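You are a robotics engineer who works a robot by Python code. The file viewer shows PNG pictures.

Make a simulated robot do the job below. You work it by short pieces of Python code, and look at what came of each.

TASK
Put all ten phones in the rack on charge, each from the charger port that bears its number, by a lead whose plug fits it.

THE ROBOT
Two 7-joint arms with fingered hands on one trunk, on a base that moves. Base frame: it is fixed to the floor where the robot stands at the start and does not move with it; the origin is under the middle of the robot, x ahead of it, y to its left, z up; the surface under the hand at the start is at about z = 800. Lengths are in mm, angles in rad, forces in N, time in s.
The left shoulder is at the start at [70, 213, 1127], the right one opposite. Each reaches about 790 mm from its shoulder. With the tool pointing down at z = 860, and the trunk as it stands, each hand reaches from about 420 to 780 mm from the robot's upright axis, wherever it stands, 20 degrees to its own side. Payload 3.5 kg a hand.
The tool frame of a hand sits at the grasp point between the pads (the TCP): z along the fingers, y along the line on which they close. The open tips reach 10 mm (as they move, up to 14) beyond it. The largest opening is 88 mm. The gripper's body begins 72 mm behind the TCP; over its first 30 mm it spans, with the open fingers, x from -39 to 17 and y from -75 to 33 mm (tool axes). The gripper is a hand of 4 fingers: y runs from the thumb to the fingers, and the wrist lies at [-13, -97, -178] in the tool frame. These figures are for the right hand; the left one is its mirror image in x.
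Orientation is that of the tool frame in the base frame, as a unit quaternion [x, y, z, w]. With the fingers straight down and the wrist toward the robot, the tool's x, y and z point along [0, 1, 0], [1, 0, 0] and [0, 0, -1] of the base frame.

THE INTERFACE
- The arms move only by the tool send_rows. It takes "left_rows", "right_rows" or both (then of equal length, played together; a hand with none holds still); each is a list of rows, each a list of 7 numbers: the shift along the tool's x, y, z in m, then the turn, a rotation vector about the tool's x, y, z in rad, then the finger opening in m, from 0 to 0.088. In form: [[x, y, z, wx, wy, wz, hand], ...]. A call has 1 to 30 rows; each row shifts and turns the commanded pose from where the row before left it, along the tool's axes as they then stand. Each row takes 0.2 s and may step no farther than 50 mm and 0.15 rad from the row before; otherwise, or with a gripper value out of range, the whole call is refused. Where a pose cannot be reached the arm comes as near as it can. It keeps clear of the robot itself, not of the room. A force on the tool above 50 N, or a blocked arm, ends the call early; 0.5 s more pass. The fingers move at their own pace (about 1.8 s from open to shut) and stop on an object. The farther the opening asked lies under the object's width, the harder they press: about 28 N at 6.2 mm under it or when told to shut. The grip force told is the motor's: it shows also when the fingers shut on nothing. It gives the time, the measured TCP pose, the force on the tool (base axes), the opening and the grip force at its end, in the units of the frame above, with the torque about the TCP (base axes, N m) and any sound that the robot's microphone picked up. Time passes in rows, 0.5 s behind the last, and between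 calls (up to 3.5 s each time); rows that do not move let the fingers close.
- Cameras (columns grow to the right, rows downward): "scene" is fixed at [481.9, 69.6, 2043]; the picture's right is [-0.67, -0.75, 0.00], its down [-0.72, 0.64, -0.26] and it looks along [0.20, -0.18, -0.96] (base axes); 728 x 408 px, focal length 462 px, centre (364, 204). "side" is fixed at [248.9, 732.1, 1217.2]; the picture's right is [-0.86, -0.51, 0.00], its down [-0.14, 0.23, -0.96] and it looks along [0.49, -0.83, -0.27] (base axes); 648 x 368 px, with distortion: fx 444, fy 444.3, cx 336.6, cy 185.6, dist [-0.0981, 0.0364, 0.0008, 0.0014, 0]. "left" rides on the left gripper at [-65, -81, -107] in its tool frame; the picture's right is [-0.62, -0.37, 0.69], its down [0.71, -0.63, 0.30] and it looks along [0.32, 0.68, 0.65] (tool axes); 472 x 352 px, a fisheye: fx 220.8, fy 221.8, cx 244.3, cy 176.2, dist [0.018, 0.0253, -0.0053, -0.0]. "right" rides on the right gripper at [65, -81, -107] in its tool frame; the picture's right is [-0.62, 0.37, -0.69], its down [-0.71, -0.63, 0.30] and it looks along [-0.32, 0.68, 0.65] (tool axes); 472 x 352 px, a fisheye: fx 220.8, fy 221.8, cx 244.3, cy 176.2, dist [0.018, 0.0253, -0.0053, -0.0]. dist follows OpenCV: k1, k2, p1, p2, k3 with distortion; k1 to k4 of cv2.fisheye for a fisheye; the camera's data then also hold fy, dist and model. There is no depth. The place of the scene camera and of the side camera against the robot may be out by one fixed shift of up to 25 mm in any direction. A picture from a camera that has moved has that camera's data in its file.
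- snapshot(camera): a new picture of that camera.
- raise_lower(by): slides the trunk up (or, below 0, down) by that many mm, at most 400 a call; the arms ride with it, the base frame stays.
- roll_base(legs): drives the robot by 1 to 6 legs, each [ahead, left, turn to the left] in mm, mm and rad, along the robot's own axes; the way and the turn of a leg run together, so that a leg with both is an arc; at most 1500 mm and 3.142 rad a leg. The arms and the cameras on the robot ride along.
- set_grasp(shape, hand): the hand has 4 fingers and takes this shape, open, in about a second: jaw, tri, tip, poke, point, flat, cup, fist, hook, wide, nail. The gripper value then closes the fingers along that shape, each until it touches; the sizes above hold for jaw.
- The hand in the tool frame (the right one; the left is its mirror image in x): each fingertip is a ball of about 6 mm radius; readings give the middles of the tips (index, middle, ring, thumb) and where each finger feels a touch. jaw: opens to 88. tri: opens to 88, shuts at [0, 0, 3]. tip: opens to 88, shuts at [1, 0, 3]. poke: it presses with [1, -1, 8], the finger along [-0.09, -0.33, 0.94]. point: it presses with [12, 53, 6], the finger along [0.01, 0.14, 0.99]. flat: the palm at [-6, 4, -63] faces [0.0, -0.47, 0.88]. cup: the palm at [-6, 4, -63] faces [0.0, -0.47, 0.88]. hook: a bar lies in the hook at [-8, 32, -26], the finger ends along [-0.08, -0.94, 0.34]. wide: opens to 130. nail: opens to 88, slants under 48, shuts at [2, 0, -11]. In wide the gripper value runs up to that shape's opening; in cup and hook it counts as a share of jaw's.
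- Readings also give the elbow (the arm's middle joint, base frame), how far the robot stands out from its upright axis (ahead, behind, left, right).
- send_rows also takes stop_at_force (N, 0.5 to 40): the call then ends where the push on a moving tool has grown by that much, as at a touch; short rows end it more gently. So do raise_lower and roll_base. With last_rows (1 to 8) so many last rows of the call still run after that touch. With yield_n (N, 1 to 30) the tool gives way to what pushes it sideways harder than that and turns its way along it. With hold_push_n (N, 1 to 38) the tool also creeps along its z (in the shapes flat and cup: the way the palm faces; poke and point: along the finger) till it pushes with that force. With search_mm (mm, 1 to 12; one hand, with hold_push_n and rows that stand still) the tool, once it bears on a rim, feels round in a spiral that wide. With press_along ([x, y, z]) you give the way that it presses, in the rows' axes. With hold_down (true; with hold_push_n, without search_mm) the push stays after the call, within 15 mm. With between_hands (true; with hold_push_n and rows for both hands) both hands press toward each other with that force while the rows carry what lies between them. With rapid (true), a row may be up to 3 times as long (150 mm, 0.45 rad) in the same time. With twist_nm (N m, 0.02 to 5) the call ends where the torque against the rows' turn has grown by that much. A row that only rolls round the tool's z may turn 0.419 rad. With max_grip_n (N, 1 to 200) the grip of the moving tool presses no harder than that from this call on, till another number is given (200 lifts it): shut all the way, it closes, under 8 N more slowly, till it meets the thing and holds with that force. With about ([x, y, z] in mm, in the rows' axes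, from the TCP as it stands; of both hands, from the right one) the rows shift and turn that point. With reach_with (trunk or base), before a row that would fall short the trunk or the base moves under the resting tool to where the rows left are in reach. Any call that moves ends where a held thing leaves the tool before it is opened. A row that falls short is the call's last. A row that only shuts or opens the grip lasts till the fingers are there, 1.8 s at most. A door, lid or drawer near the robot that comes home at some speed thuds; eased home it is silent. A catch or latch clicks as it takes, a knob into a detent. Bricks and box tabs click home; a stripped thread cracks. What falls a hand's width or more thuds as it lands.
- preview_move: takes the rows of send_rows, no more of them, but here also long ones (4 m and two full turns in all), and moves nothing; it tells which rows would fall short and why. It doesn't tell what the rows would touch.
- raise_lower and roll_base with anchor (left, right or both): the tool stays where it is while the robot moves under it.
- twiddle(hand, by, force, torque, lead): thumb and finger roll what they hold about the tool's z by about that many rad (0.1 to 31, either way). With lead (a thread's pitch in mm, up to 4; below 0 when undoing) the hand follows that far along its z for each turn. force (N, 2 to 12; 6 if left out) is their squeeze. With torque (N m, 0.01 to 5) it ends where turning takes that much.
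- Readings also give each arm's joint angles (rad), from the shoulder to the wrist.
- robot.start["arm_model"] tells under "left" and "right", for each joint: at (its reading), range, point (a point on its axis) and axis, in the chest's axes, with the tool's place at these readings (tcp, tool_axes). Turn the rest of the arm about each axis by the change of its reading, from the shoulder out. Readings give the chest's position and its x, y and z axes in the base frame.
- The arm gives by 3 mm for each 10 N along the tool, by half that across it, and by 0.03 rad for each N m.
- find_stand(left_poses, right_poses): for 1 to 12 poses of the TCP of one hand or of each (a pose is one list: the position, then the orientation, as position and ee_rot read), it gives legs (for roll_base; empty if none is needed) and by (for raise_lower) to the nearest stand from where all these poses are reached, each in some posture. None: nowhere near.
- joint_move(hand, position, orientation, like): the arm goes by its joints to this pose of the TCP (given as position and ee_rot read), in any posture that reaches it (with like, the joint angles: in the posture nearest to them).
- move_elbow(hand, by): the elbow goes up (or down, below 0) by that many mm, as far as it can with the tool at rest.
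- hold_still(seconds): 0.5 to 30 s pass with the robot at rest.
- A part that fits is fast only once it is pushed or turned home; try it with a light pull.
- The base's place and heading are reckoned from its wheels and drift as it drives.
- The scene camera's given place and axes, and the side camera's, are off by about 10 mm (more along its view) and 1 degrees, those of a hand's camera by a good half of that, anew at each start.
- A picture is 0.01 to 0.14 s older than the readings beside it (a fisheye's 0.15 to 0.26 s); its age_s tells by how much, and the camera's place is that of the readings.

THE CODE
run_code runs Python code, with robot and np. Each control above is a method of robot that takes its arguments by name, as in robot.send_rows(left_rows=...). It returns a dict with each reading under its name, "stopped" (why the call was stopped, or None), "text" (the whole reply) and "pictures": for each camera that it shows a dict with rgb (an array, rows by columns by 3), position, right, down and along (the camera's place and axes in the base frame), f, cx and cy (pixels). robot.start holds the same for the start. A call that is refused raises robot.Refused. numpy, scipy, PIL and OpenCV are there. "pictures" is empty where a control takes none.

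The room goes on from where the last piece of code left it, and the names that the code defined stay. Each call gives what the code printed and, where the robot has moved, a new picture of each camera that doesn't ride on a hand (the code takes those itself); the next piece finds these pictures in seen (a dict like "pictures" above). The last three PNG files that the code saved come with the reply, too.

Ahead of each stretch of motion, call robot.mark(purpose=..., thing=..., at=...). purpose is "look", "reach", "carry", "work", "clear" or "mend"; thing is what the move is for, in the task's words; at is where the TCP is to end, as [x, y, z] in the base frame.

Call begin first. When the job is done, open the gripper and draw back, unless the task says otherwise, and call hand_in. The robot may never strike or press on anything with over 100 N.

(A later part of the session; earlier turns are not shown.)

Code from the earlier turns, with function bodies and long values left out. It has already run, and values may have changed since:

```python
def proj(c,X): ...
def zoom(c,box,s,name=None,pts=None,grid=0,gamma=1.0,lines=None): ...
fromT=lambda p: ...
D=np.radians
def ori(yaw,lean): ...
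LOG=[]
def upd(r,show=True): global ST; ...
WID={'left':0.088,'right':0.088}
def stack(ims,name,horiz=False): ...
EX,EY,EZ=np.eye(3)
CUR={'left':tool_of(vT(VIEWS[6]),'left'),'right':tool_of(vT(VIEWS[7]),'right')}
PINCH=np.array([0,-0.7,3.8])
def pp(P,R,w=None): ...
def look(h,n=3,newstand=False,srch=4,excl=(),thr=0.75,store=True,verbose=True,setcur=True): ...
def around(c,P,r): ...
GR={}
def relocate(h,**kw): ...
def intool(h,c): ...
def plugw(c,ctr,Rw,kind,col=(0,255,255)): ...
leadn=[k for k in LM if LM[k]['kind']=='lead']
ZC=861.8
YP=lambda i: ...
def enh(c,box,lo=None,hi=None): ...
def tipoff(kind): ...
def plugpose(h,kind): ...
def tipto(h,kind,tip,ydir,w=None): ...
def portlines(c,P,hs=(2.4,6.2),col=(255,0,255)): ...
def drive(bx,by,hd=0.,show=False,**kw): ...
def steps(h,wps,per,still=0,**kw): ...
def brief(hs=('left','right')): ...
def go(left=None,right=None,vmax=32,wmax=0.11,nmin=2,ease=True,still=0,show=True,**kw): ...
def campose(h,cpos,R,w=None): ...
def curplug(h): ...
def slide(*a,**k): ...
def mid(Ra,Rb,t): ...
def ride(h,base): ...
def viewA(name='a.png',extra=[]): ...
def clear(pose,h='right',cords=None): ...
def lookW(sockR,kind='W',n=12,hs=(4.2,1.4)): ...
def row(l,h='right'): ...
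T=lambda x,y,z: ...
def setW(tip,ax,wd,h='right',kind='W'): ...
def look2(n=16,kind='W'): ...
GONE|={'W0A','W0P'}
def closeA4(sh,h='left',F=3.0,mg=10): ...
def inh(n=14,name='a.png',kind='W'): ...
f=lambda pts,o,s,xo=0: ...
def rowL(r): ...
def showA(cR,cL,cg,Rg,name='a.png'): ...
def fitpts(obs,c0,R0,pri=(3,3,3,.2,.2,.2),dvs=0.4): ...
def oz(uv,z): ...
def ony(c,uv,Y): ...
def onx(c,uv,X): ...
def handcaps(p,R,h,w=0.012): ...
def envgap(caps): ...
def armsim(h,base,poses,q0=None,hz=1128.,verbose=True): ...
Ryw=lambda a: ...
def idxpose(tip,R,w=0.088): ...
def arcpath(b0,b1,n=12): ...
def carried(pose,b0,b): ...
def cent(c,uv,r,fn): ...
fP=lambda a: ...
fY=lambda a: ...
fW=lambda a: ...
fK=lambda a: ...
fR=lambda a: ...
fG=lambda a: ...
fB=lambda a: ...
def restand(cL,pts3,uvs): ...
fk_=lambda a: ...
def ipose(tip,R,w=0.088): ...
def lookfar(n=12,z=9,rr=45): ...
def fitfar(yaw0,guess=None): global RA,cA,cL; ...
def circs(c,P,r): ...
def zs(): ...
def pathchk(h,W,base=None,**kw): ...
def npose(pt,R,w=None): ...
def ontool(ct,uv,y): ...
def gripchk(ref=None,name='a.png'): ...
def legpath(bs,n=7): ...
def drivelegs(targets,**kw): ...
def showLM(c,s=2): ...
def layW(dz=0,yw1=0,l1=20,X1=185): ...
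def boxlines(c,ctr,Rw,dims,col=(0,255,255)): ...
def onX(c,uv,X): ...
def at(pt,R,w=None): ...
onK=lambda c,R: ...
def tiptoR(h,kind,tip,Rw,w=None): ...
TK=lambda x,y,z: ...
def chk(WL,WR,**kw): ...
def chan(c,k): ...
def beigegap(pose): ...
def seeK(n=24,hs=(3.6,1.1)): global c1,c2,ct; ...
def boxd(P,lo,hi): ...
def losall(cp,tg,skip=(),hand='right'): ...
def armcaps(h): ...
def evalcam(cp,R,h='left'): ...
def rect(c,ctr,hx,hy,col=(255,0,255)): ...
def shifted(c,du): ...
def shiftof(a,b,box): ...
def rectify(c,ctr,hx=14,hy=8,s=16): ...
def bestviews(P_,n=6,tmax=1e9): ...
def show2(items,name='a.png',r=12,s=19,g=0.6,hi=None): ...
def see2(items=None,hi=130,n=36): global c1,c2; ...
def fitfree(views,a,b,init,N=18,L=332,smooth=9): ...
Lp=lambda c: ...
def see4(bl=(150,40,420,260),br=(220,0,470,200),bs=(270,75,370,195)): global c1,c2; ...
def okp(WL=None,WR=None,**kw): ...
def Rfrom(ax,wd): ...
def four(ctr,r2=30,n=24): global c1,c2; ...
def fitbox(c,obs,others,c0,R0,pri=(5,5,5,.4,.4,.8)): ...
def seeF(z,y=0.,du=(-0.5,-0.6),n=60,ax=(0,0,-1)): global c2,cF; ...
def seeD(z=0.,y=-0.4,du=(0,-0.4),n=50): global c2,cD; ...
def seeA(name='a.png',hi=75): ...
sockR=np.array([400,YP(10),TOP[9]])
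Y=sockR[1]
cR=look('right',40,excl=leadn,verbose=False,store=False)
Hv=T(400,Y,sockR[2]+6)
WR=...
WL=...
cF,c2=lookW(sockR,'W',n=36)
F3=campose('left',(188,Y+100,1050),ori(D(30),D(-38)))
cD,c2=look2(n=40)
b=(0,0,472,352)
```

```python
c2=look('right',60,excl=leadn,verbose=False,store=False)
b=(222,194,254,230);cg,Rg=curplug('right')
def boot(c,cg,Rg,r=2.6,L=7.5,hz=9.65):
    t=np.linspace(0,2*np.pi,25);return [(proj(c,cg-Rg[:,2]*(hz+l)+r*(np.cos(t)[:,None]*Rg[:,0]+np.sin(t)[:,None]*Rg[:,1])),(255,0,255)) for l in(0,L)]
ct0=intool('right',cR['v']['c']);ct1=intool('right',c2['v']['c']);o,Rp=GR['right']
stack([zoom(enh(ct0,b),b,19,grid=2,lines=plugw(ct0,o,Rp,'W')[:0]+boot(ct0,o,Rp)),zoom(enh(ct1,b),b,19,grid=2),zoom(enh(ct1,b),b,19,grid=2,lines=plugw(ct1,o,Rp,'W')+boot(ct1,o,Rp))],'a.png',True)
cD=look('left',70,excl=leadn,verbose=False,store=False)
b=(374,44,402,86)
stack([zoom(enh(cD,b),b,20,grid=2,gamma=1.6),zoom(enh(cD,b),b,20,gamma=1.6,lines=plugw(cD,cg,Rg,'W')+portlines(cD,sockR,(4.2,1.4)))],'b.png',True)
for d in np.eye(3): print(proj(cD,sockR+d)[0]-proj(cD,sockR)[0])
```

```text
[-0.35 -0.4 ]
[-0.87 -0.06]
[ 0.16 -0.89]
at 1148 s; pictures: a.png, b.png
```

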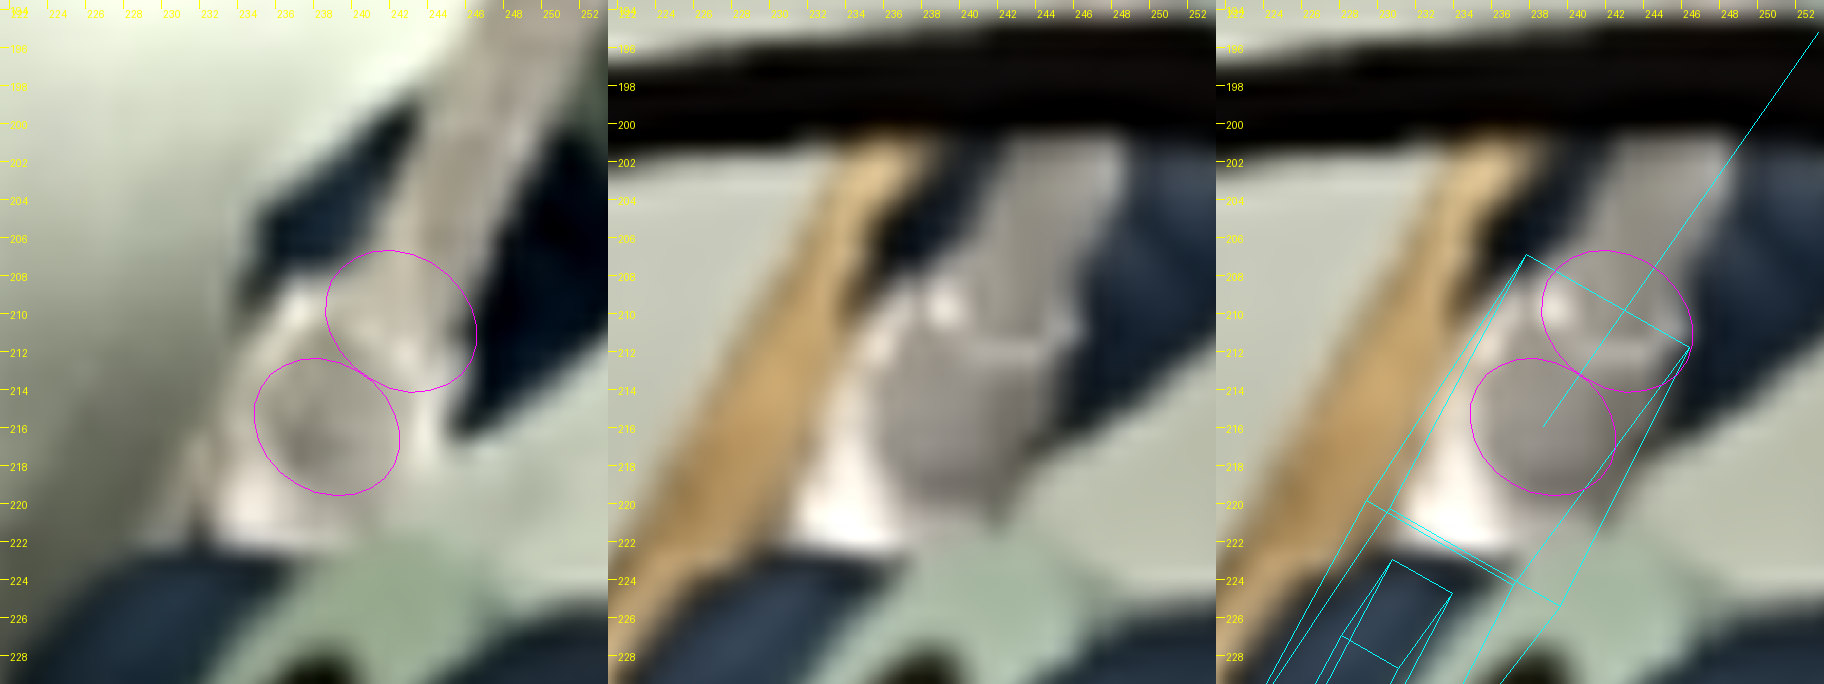

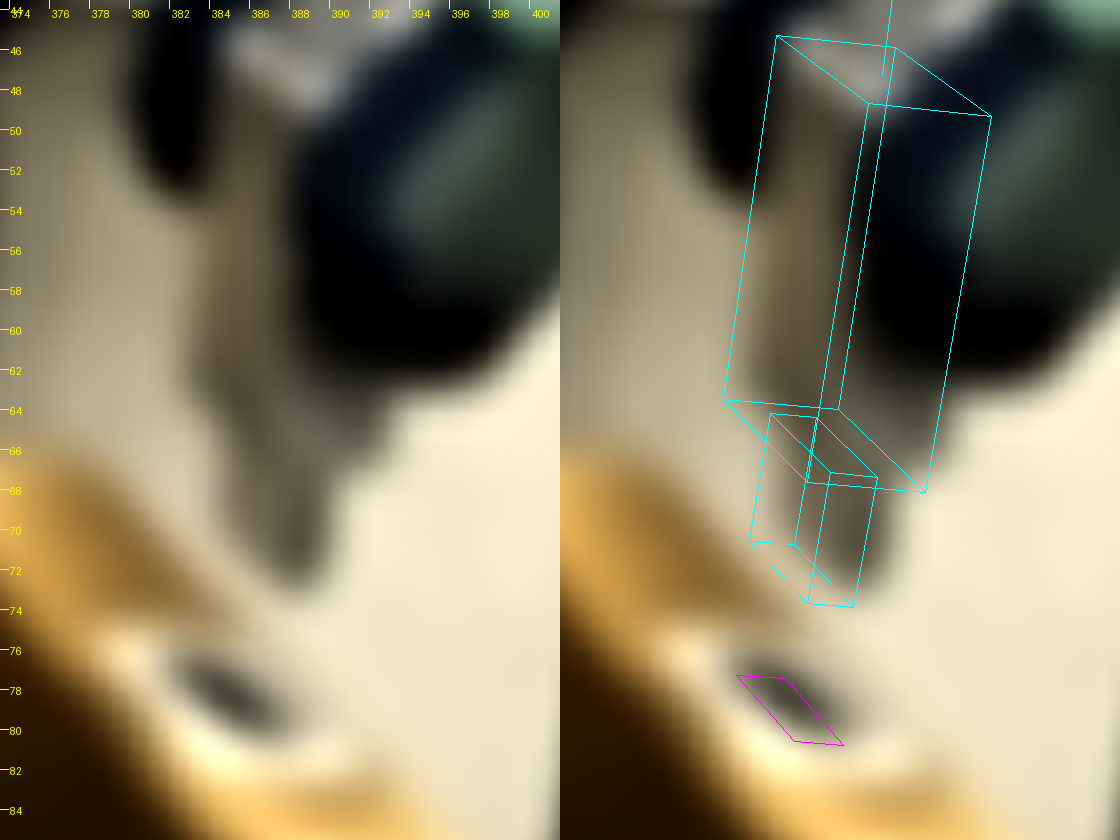

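```python
t0,_=plugpose('right','W');print(t0-sockR)
setW(sockR+[-0.6,-0.4,7.3],(-0.045,-0.02,-1),EX,'right','W')
H1=T(*(sockR+[0,0,2.0]))
robot.mark(purpose='carry',thing='small plug of the white lead to the socket of phone 7',at=fromT(H1[0]).tolist())
r=steps('right',[H1[:2]],[3],still=2)
def seeW(z=None,n=60):
    global cD,c2
    cD=look('left',n,excl=leadn,verbose=False,store=False);c2=look('right',24,excl=leadn,verbose=False,store=False);print(plugpose('right','W')[0]-sockR,row(LOG[-1]))
    cg,Rg=curplug('right')
    if z is not None: Rg=ori(0,0);cg=sockR+[0,0,z]-Rg[:,2]*tipoff('W')
    b=around(cD,sockR+[0,0,10],17);e=enh(cD,b);b2=(212,202,252,252)
    stack([zoom(e,b,17,grid=2,gamma=1.3),zoom(e,b,17,gamma=1.3,lines=plugw(cD,cg,Rg,'W')+portlines(cD,sockR,(4.2,1.4))),zoom(enh(c2,b2),b2,11.5,grid=5,lines=plugw(c2,cg,Rg,'W')+portlines(c2,sockR,(4.2,1.4)))],'a.png',True)
seeW()
```

```text
[1.25 0.13 7.01]
t 1149.0 stopped None [] cmd [-0.45 -0.07 -5.25] read [-1.37 -1.04 -5.5 ] F [-0.11  0.24 -0.55] g 6.0 right_touch: [[0.1, 5.8, 2.3], -, -, [1.4, -4.8, 3.3]]
[-0.29 -0.75  1.97]  1149.0 z  989.5 xy[ 931.8 -188.6] F[-0.1  0.2 -0.6] g  6.0 w  7.3 I[0.7, 9.5, 3.3] T[0.7, -10.8, 2.2] tc[0.1, 5.8, 2.3][1.4, -4.8, 3.3]
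at 1149 s; pictures: scene, side, a.png
```

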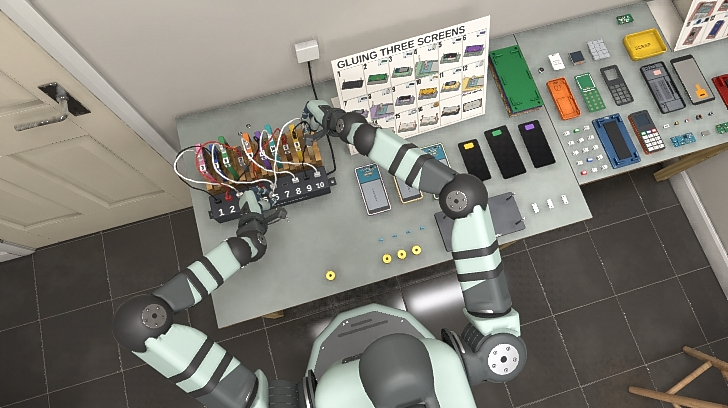

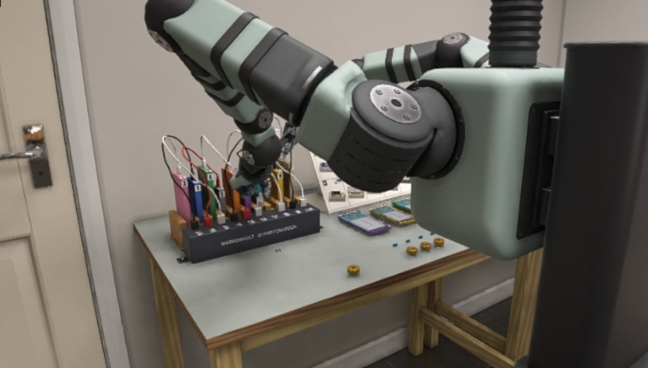

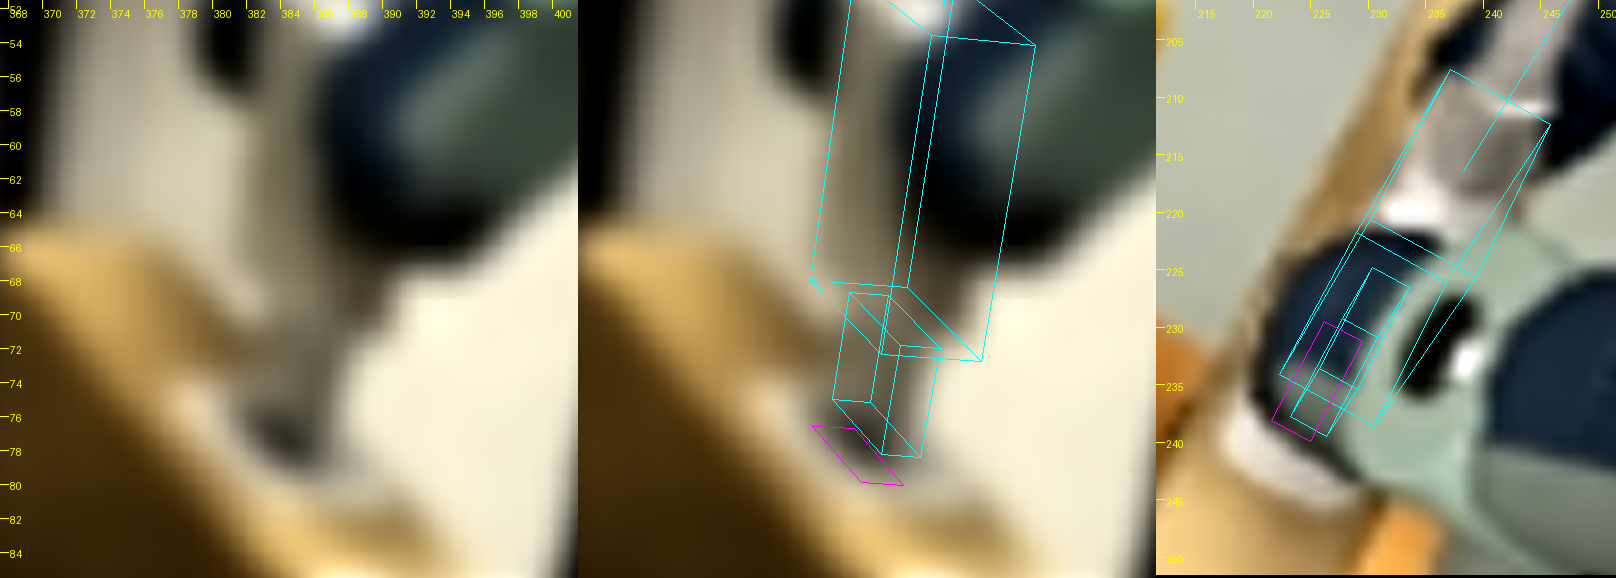

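```python
p,R=CUR['right']
robot.mark(purpose='work',thing='small plug of the white lead into the socket of phone 7',at=fromT(p+[0,0,-11]).tolist())
r=steps('right',[(p+[0,0,-7],R)],[6],stop_at_force=3)
seeW(-1)
```

```text
t 1150.8 stopped stopped in row 6 (right hand): the force [] cmd [ 0.  0. -7.] read [ 0.55  2.65 -4.4 ] F [-0.53 -0.72  0.4 ] g 6.2 right_touch: [[0.3, 6.7, 3.5], -, -, [0.8, -6.1, 2.7]]
[-0.04  0.4  -1.77]  1150.8 z  985.1 xy[ 933.5 -186.5] F[-0.5 -0.7  0.4] g  6.2 w  6.8 I[0.7, 9.5, 3.3] T[1.1, -11.2, 2.9] tc[0.3, 6.7, 3.5][0.8, -6.1, 2.7]
at 1151 s; pictures: scene, side, a.png
```

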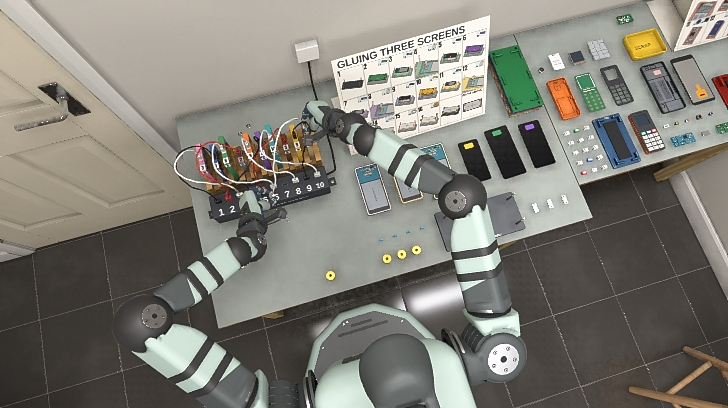

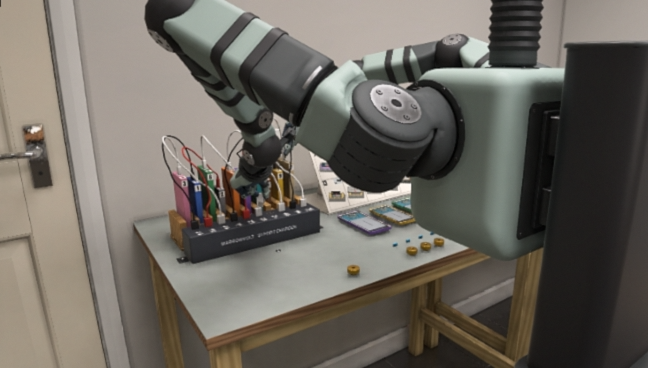

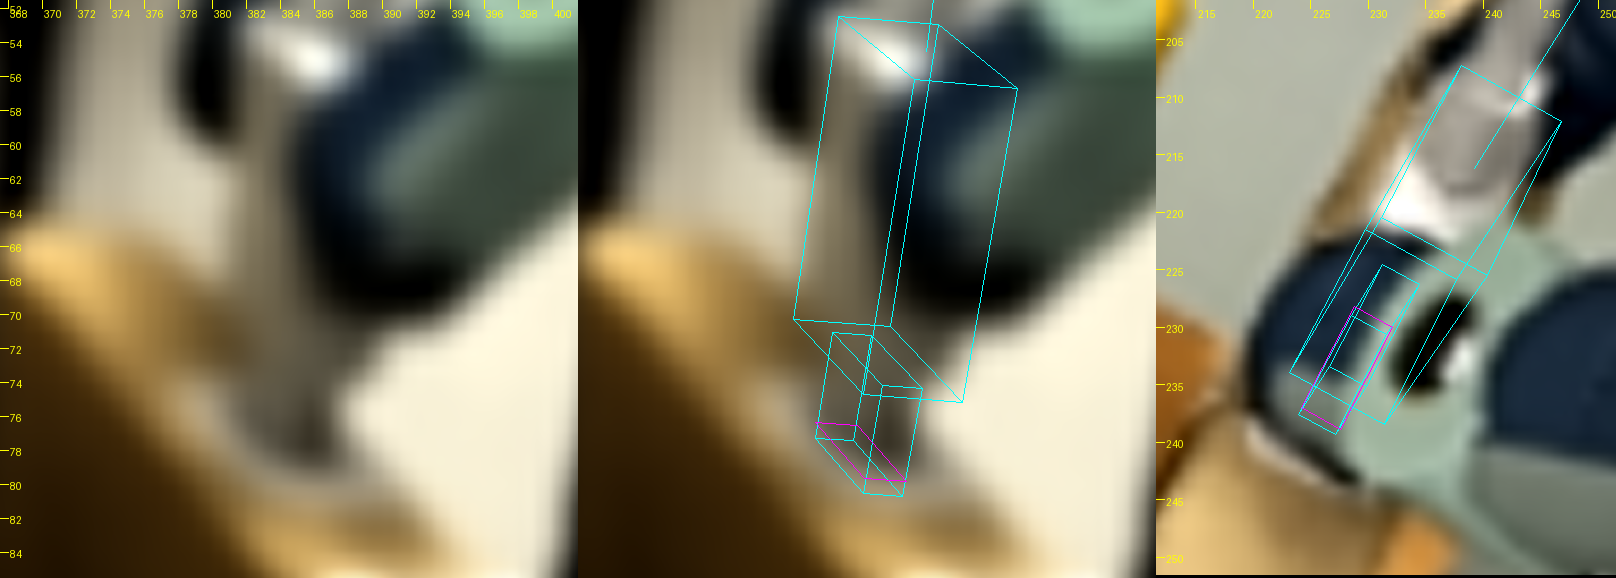

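```python
r=slide('right',8,[0,-0.6,0],n=2,still=5,max_grip_n=9)
seeW(-3)
```

```text
t 1152.4 stopped: None []
  right T [ 400.8 -356.9  983.6] F [ 0.  -0.2  6.3] w 6.6 g 9.2 q [ 1.94  0.13  0.95  1.07  0.48 -0.14 -0.2 ]  [[1.2, 6.3, 3.3], -, -, [1.8, -5.7, 2.8]]
moved [ 0.68 -0.89 -1.5 ] meanF [ 0.03 -0.17  6.33]
[ 0.58  0.36 -3.51]  1152.4 z  983.6 xy[ 933.7 -187.6] F[ 0.  -0.2  6.3] g  9.2 w  6.6 I[0.7, 9.5, 3.3] T[1.6, -9.7, 2.8] tc[1.2, 6.3, 3.3][1.8, -5.7, 2.8]
at 1152 s; pictures: scene, side, a.png
```

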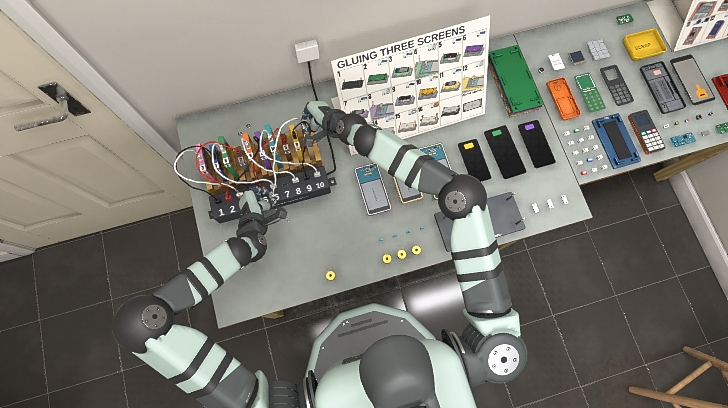

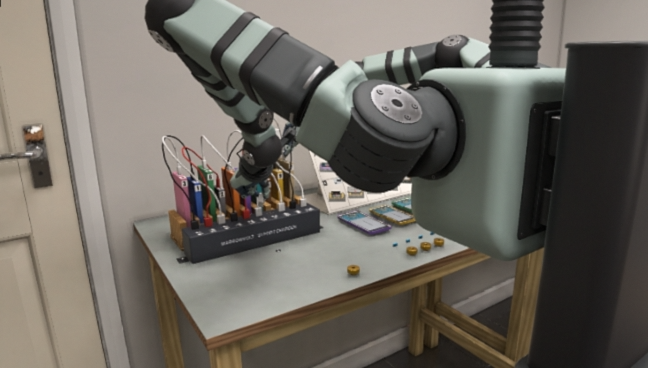

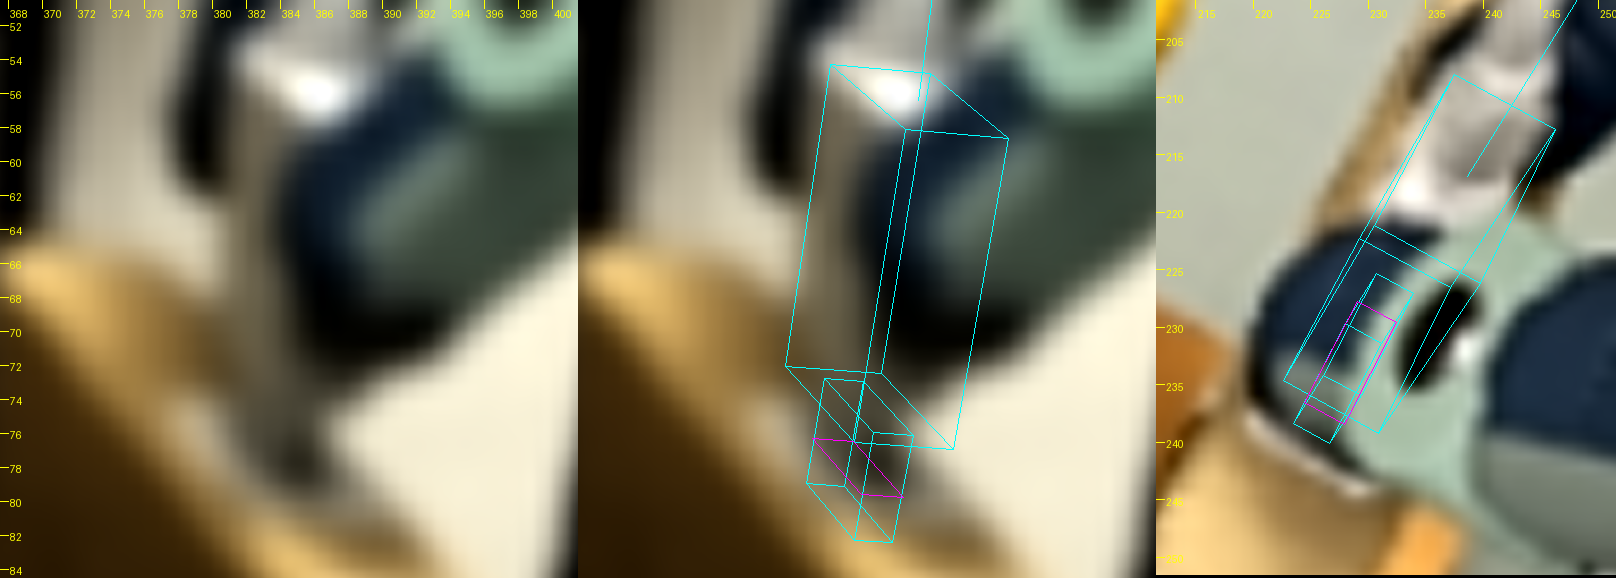

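```python
r=slide('right',14.5,[-0.3,-0.6,0],n=2,still=8,max_grip_n=16)
seeW(-7)
b=(0,0,472,352);stack([zoom(cD,b,2,grid=20),zoom(c2,b,2,grid=20)],'c.png',True)
```

```text
t 1154.7 stopped: None ['heard: snap']
  right T [ 401.1 -357.7  976.6] F [-0.1 -0.6 11.1] w 7.0 g 16.2 q [ 1.92  0.14  0.94  1.07  0.46 -0.13 -0.21]  [[1.9, 6.2, 3.3], -, -, [0.9, -6.3, 3.2]]
moved [ 0.28 -0.76 -7.  ] meanF [-0.08 -0.56 11.12]
[  0.77  -0.49 -10.9 ]  1154.7 z  976.6 xy[ 933.6 -188.4] F[-0.1 -0.6 11.1] g 16.2 w  7.0 I[1.9, 8.1, 3.5] T[0.3, -9.4, 2.0] tc[1.9, 6.2, 3.3][0.9, -6.3, 3.2]
at 1155 s; pictures: scene, side, a.png, c.png
```

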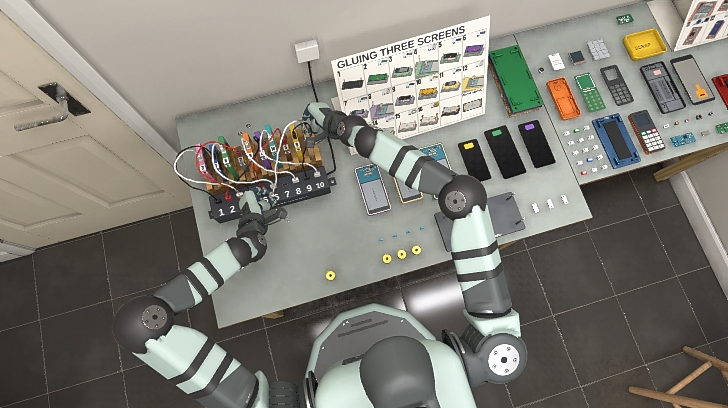

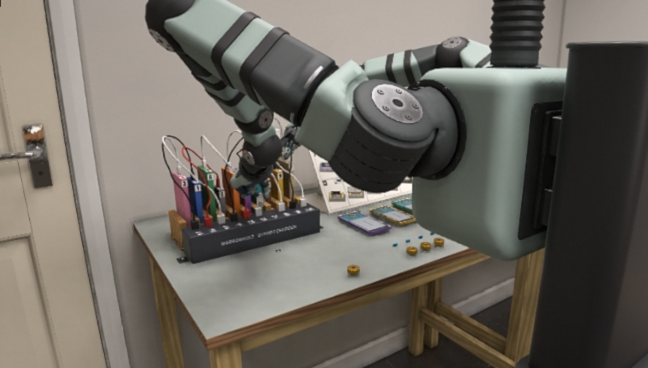

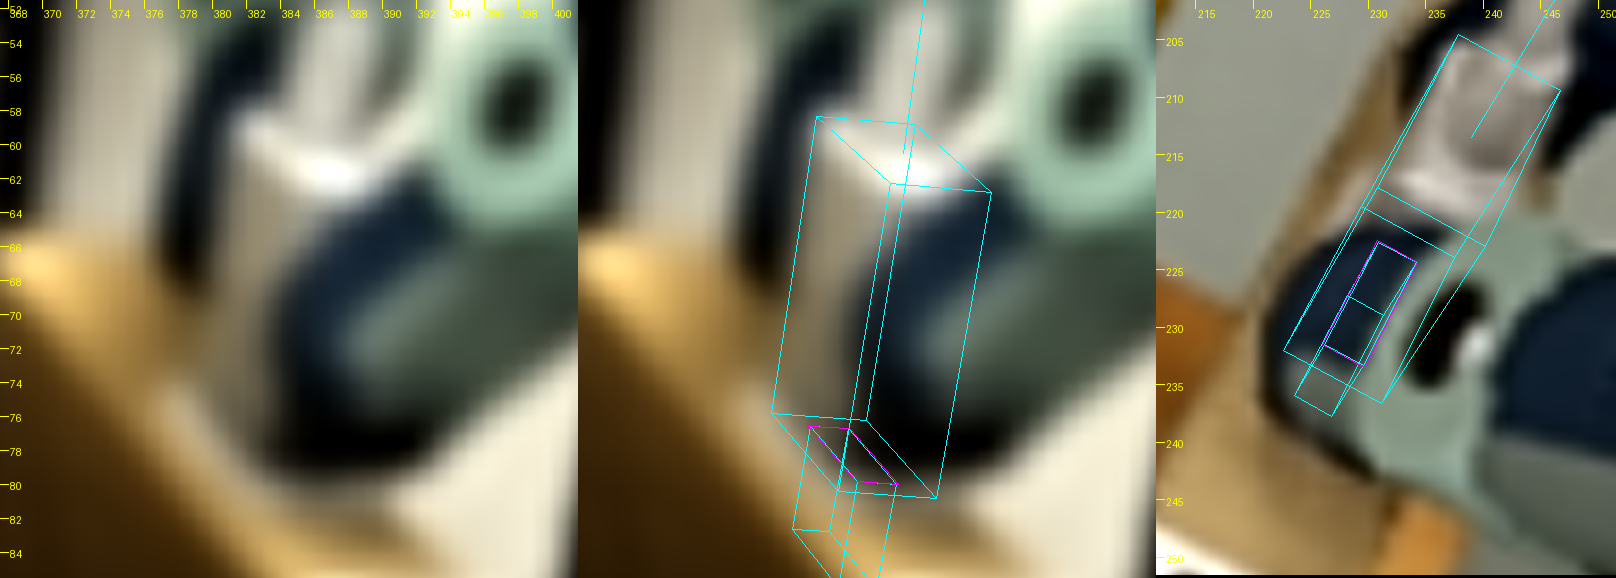

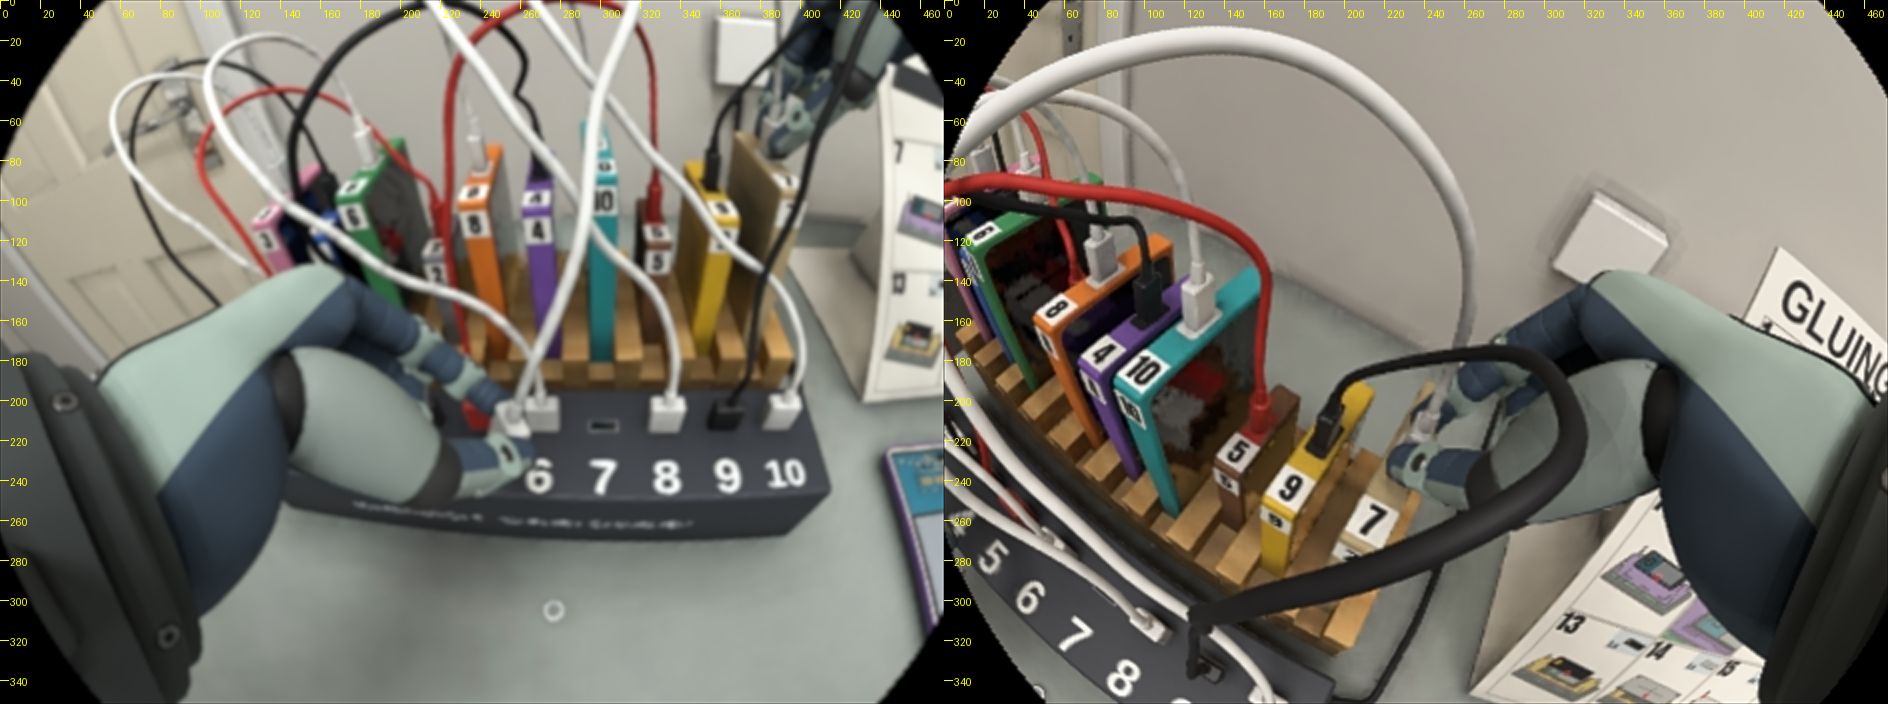

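```python
p,R=CUR['right']
robot.mark(purpose='clear',thing='small plug of the white lead, seated in phone 7',at=fromT(p+[0,-40,20]).tolist())
d=R.T@np.array([0,0,8.])/1000
r=robot.send_rows(right_rows=[[*map(float,d*0.7),0,0,0,0.0],[*map(float,d*0.3),0,0,0,0.013],[0,0,0,0,0,0,0.022]]);upd(r,False);WID['right']=0.022;CUR['right']=(p+[0,0,1.5],R);brief(['right'])
p,R=CUR['right']
r=steps('right',[(p+[0,-7,6],R),(p+[0,-40,18],R)],[2,7],stop_at_force=1.8)
c1=look('left',16,excl=leadn,verbose=False,store=False);c2=look('right',16,excl=leadn,verbose=False,store=False)
b=(0,0,472,352);stack([zoom(c1,b,2,grid=20),zoom(c2,b,2,grid=20)],'c.png',True)
GONE.add('top9') if isinstance(GONE,set) else GONE.append('top9')
```

```text
t 1156.3 stopped: None []
  right T [ 400.1 -357.6  973.7] F [-0.3  0.2  0.9] w 22.6 g 0.0 q [ 1.93  0.14  0.94  1.09  0.47 -0.12 -0.2 ] 
t 1158.5 stopped None [] cmd [  0. -40.  18.] read [ -0.24 -41.28  17.8 ] F [ 0.26  0.58 -0.6 ] g 0.1 None
at 1158 s; pictures: scene, side, c.png
```

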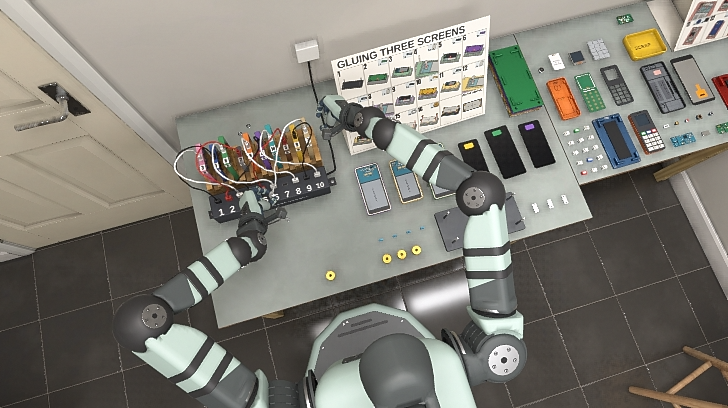

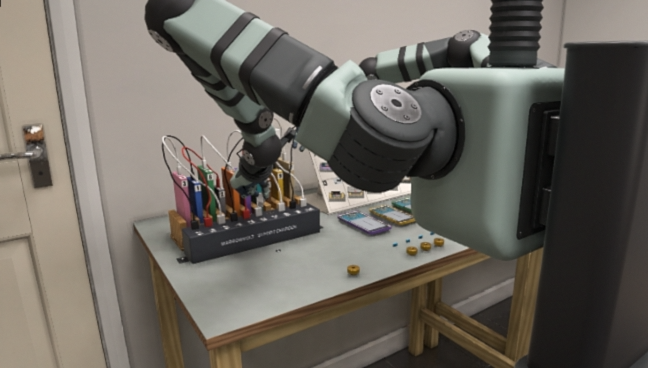

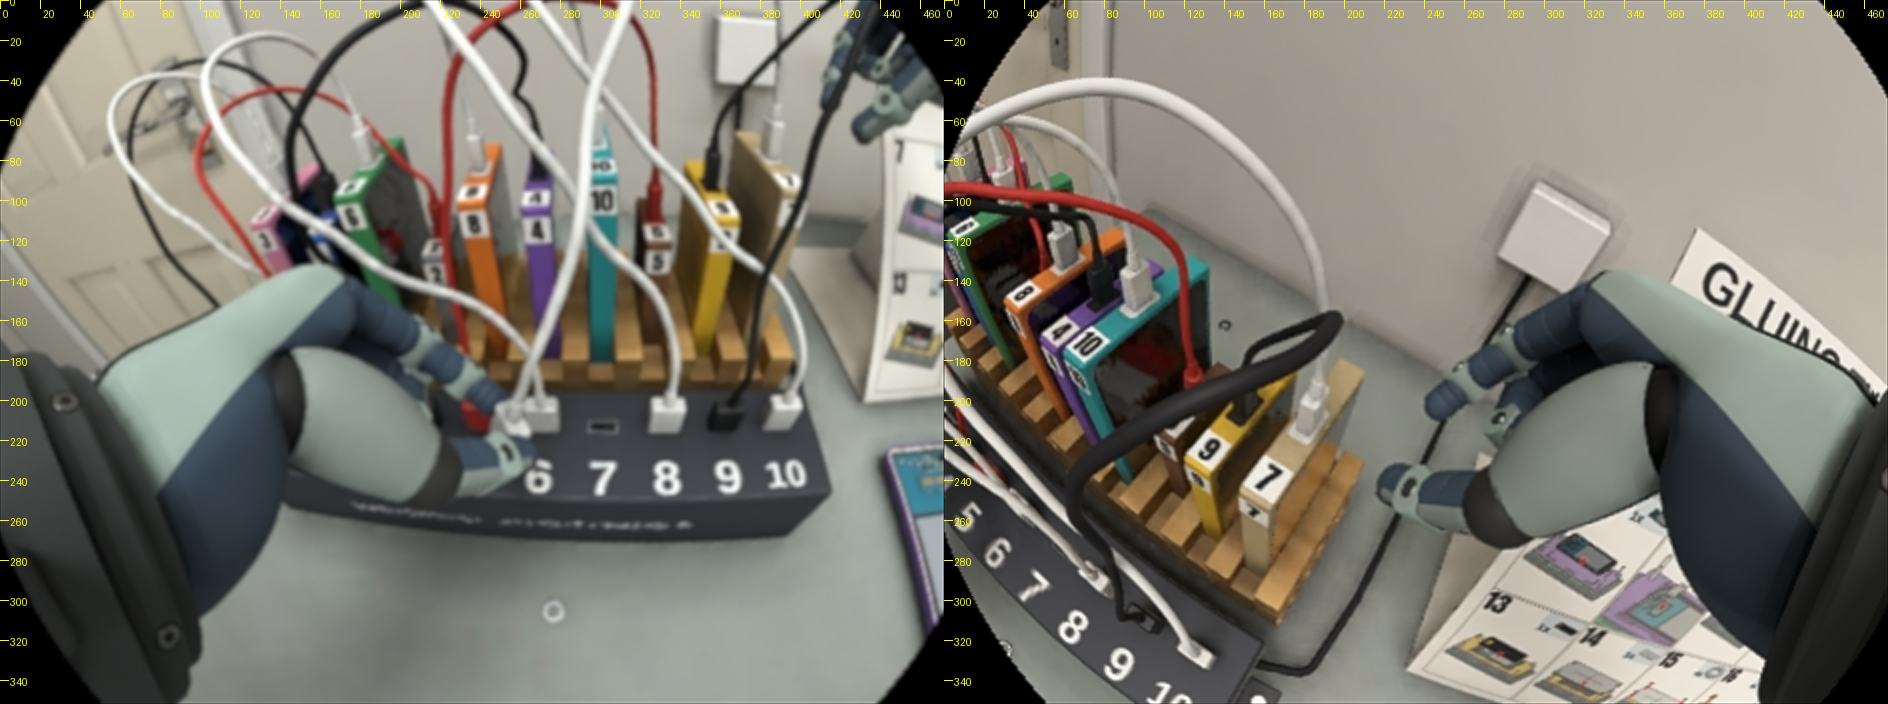

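```python
port=np.array([308,YP(7),ZC]);bt=(-303,port[1]-165,0.)
Pr=ride('right',bt);print(envgap(handcaps(*Pr,'right',0.022)),clear(ride('left',bt),'left'))
robot.mark(purpose='carry',thing='large plug of the white lead to port 7',at=fromT(tipto('left','A',port+[0,0,4],EY)[0]).tolist())
r=drive(*bt)
c1=relocate('left',excl=leadn);c2=look('right',8,excl=leadn)
viewA('a.png')
OBS=campose('right',[205,port[1]-185,1025],ori(D(42),D(10)),0.022)
pL,RL=CUR['left'];Hh=tipto('left','A',port+[0,-0.5,5],EY)
WL=[pp([258,-272,920],mid(RL,Hh[1],0.4)),pp([277,-262,908],mid(RL,Hh[1],0.88)),pp(Hh[0]+Hh[1]@PINCH+[-10,0,7],Hh[1]),Hh]
R0=CUR['right'][1]
WR=[pp([350,-452,985],mid(R0,OBS[1],0.35)),pp([313,-442,955],mid(R0,OBS[1],0.7)),pp([297,-430,922],mid(R0,OBS[1],0.93)),OBS]
chk(WL,WR);print(okp(WL,WR))
```

```text
{'wall': (192, 5), 'fr': (459, 14), 'sign': 48, 'tab': 209, 'low': 190} {}
drive: stopped None baseT [-305.87 -428.77   -0.01] []
left n 10 inl 8 med 0.37 dv [-0.22  0.9   1.09] [0.2  1.48 8.34] sd [0.39 0.5  0.37]
baseT [-305.09 -431.86    0.  ]
  pinch at [ 253.21 -282.81  922.54] was [ 254.34 -285.29  923.36] dR [ 3.32 -0.95  6.16]
right n 9 inl 4 med 0.86 dv [ 0.82  1.26 -1.1 ] [ 0.53 -1.54 -3.  ] sd [0.47 0.47 0.57]
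  pinch at [ 386.98 -449.33  987.72] was [ 386.23 -451.33  989.26] dR [ 0.51  0.11 -1.36]
0 L [ 253. -283.  923.] R [ 387. -449.  988.] d 223 gap 153 {} {}
1 L [ 253. -282.  923.] R [ 383. -450.  988.] d 222 gap 151 {} {}
2 L [ 254. -279.  922.] R [ 376. -451.  987.] d 220 gap 146 {} {}
3 L [ 255. -277.  922.] R [ 367. -452.  987.] d 217 gap 139 {} {}
4 L [ 256. -274.  921.] R [ 358. -452.  986.] d 214 gap 131 {} {}
5 L [ 258. -272.  920.] R [ 350. -452.  985.] d 212 gap 123 {} {}
6 L [ 260. -270.  919.] R [ 342. -452.  983.] d 209 gap 115 {} {}
7 L [ 263. -267.  917.] R [ 335. -450.  978.] d 205 gap 105 {} {}
8 L [ 267. -265.  914.] R [ 328. -448.  972.] d 200 gap 95 {} {}
9 L [ 272. -263.  911.] R [ 320. -445.  964.] d 195 gap 85 {} {}
10 L [ 277. -262.  908.] R [ 312. -442.  954.] d 189 gap 75 {} {}
11 L [ 287. -261.  902.] R [ 303. -436.  937.] d 178 gap 68 {} {}
12 L [ 298. -261.  895.] R [ 296. -429.  919.] d 169 gap 65 {6: (14, 3, [308, -231, 895]), 8: (14, 0, [310, -288, 898])} {}
13 L [ 306. -261.  889.] R [ 292. -425.  908.] d 165 gap 60 {6: (10, 3, [308, -231, 895]), 8: (8, 1, [310, -288, 898])} {}
True
at 1160 s; pictures: scene, side, a.png
```

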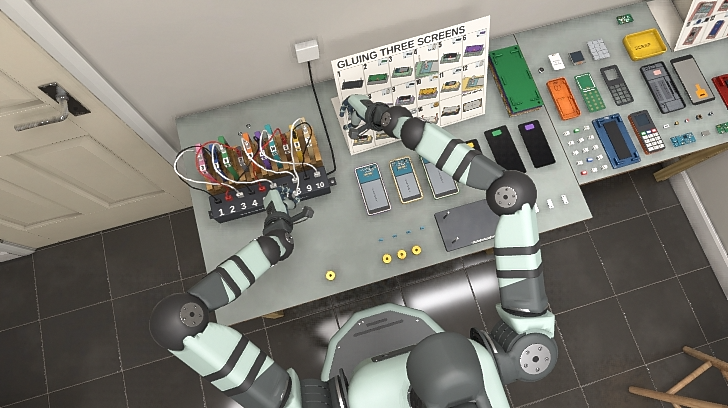

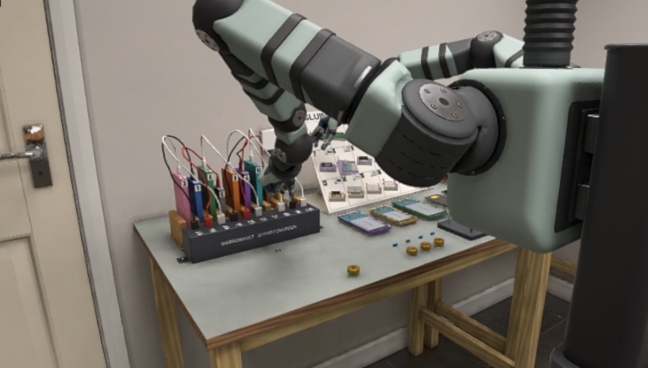

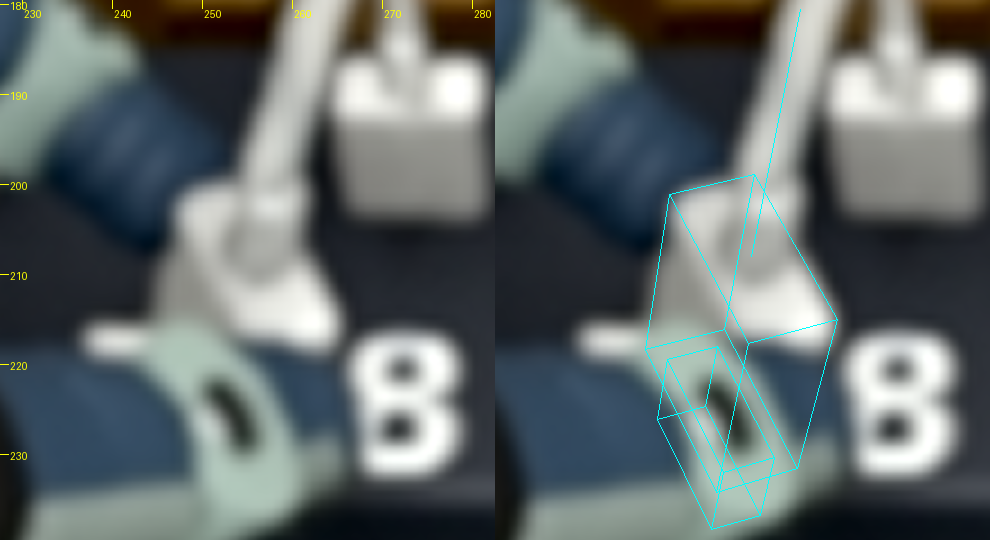

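```python
r=go(WL,WR,still=2)
```

```text
t 1164.1 stopped: None []
  left T [ 303.8 -260.   890.9] F [-0.   0.3 -0.2] w 9.8 g 7.1 q [ 1.94 -0.22  0.51  1.55  1.3   0.29  2.09]  [[-0.9, 8.3, 3.4], -, -, [0.7, -7.5, 2.5]]
  right T [ 292.2 -428.5  913.3] F [-0.   0.1  0.2] w 22.5 g 0.0 q [ 2.01  0.2   0.75  1.36  0.24 -0.31 -0.78]
at 1164 s; pictures: scene, side
```

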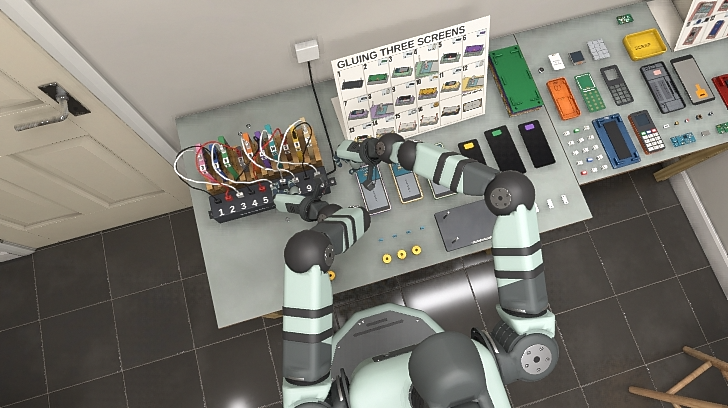

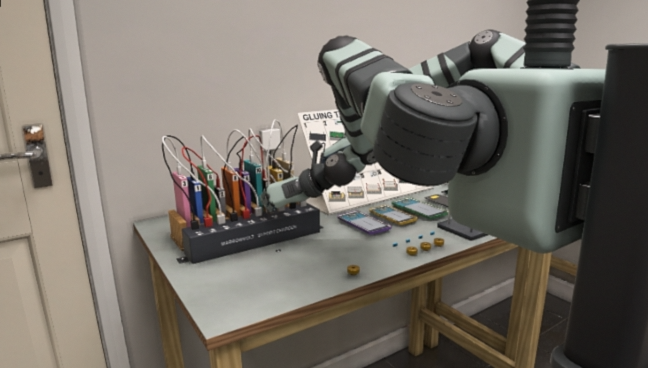

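```python
cR=look('right',60,excl=leadn,verbose=False,store=False);cL=look('left',30,excl=leadn,verbose=False,store=False)
def seeA(name='a.png',hi=130):
    cg,Rg=curplug('left');print('tip-port',plugpose('left','A')[0]-port,Rg[:,2],row(LOG[-1],'left'))
    b=around(cR,port+[0,0,5],12);b2=(240,192,270,222)
    stack([zoom(enh(cR,b,lo=5,hi=hi),b,25,grid=2,gamma=0.8),zoom(enh(cR,b,lo=5,hi=hi),b,25,gamma=0.8,lines=plugw(cR,cg,Rg,'A')+portlines(cR,port)),zoom(enh(cL,b2),b2,20,grid=2,lines=plugw(cL,cg,Rg,'A'))],name,True)
seeA()
b=(0,0,472,352);stack([zoom(cL,b,2,grid=20),zoom(cR,b,2,grid=20)],'c.png',True)
```

```text
tip-port [ 0.83 -0.21  4.33] [ 0. -0. -1.]  1164.1 z  890.9 xy[891.4 -59.1] F[-0.   0.3 -0.2] g  7.1 w  9.8 I[-0.8, 12.4, 4.1] T[0.8, -11.6, 2.8] tc[-0.9, 8.3, 3.4][0.7, -7.5, 2.5]
at 1164 s; pictures: a.png, c.png
```

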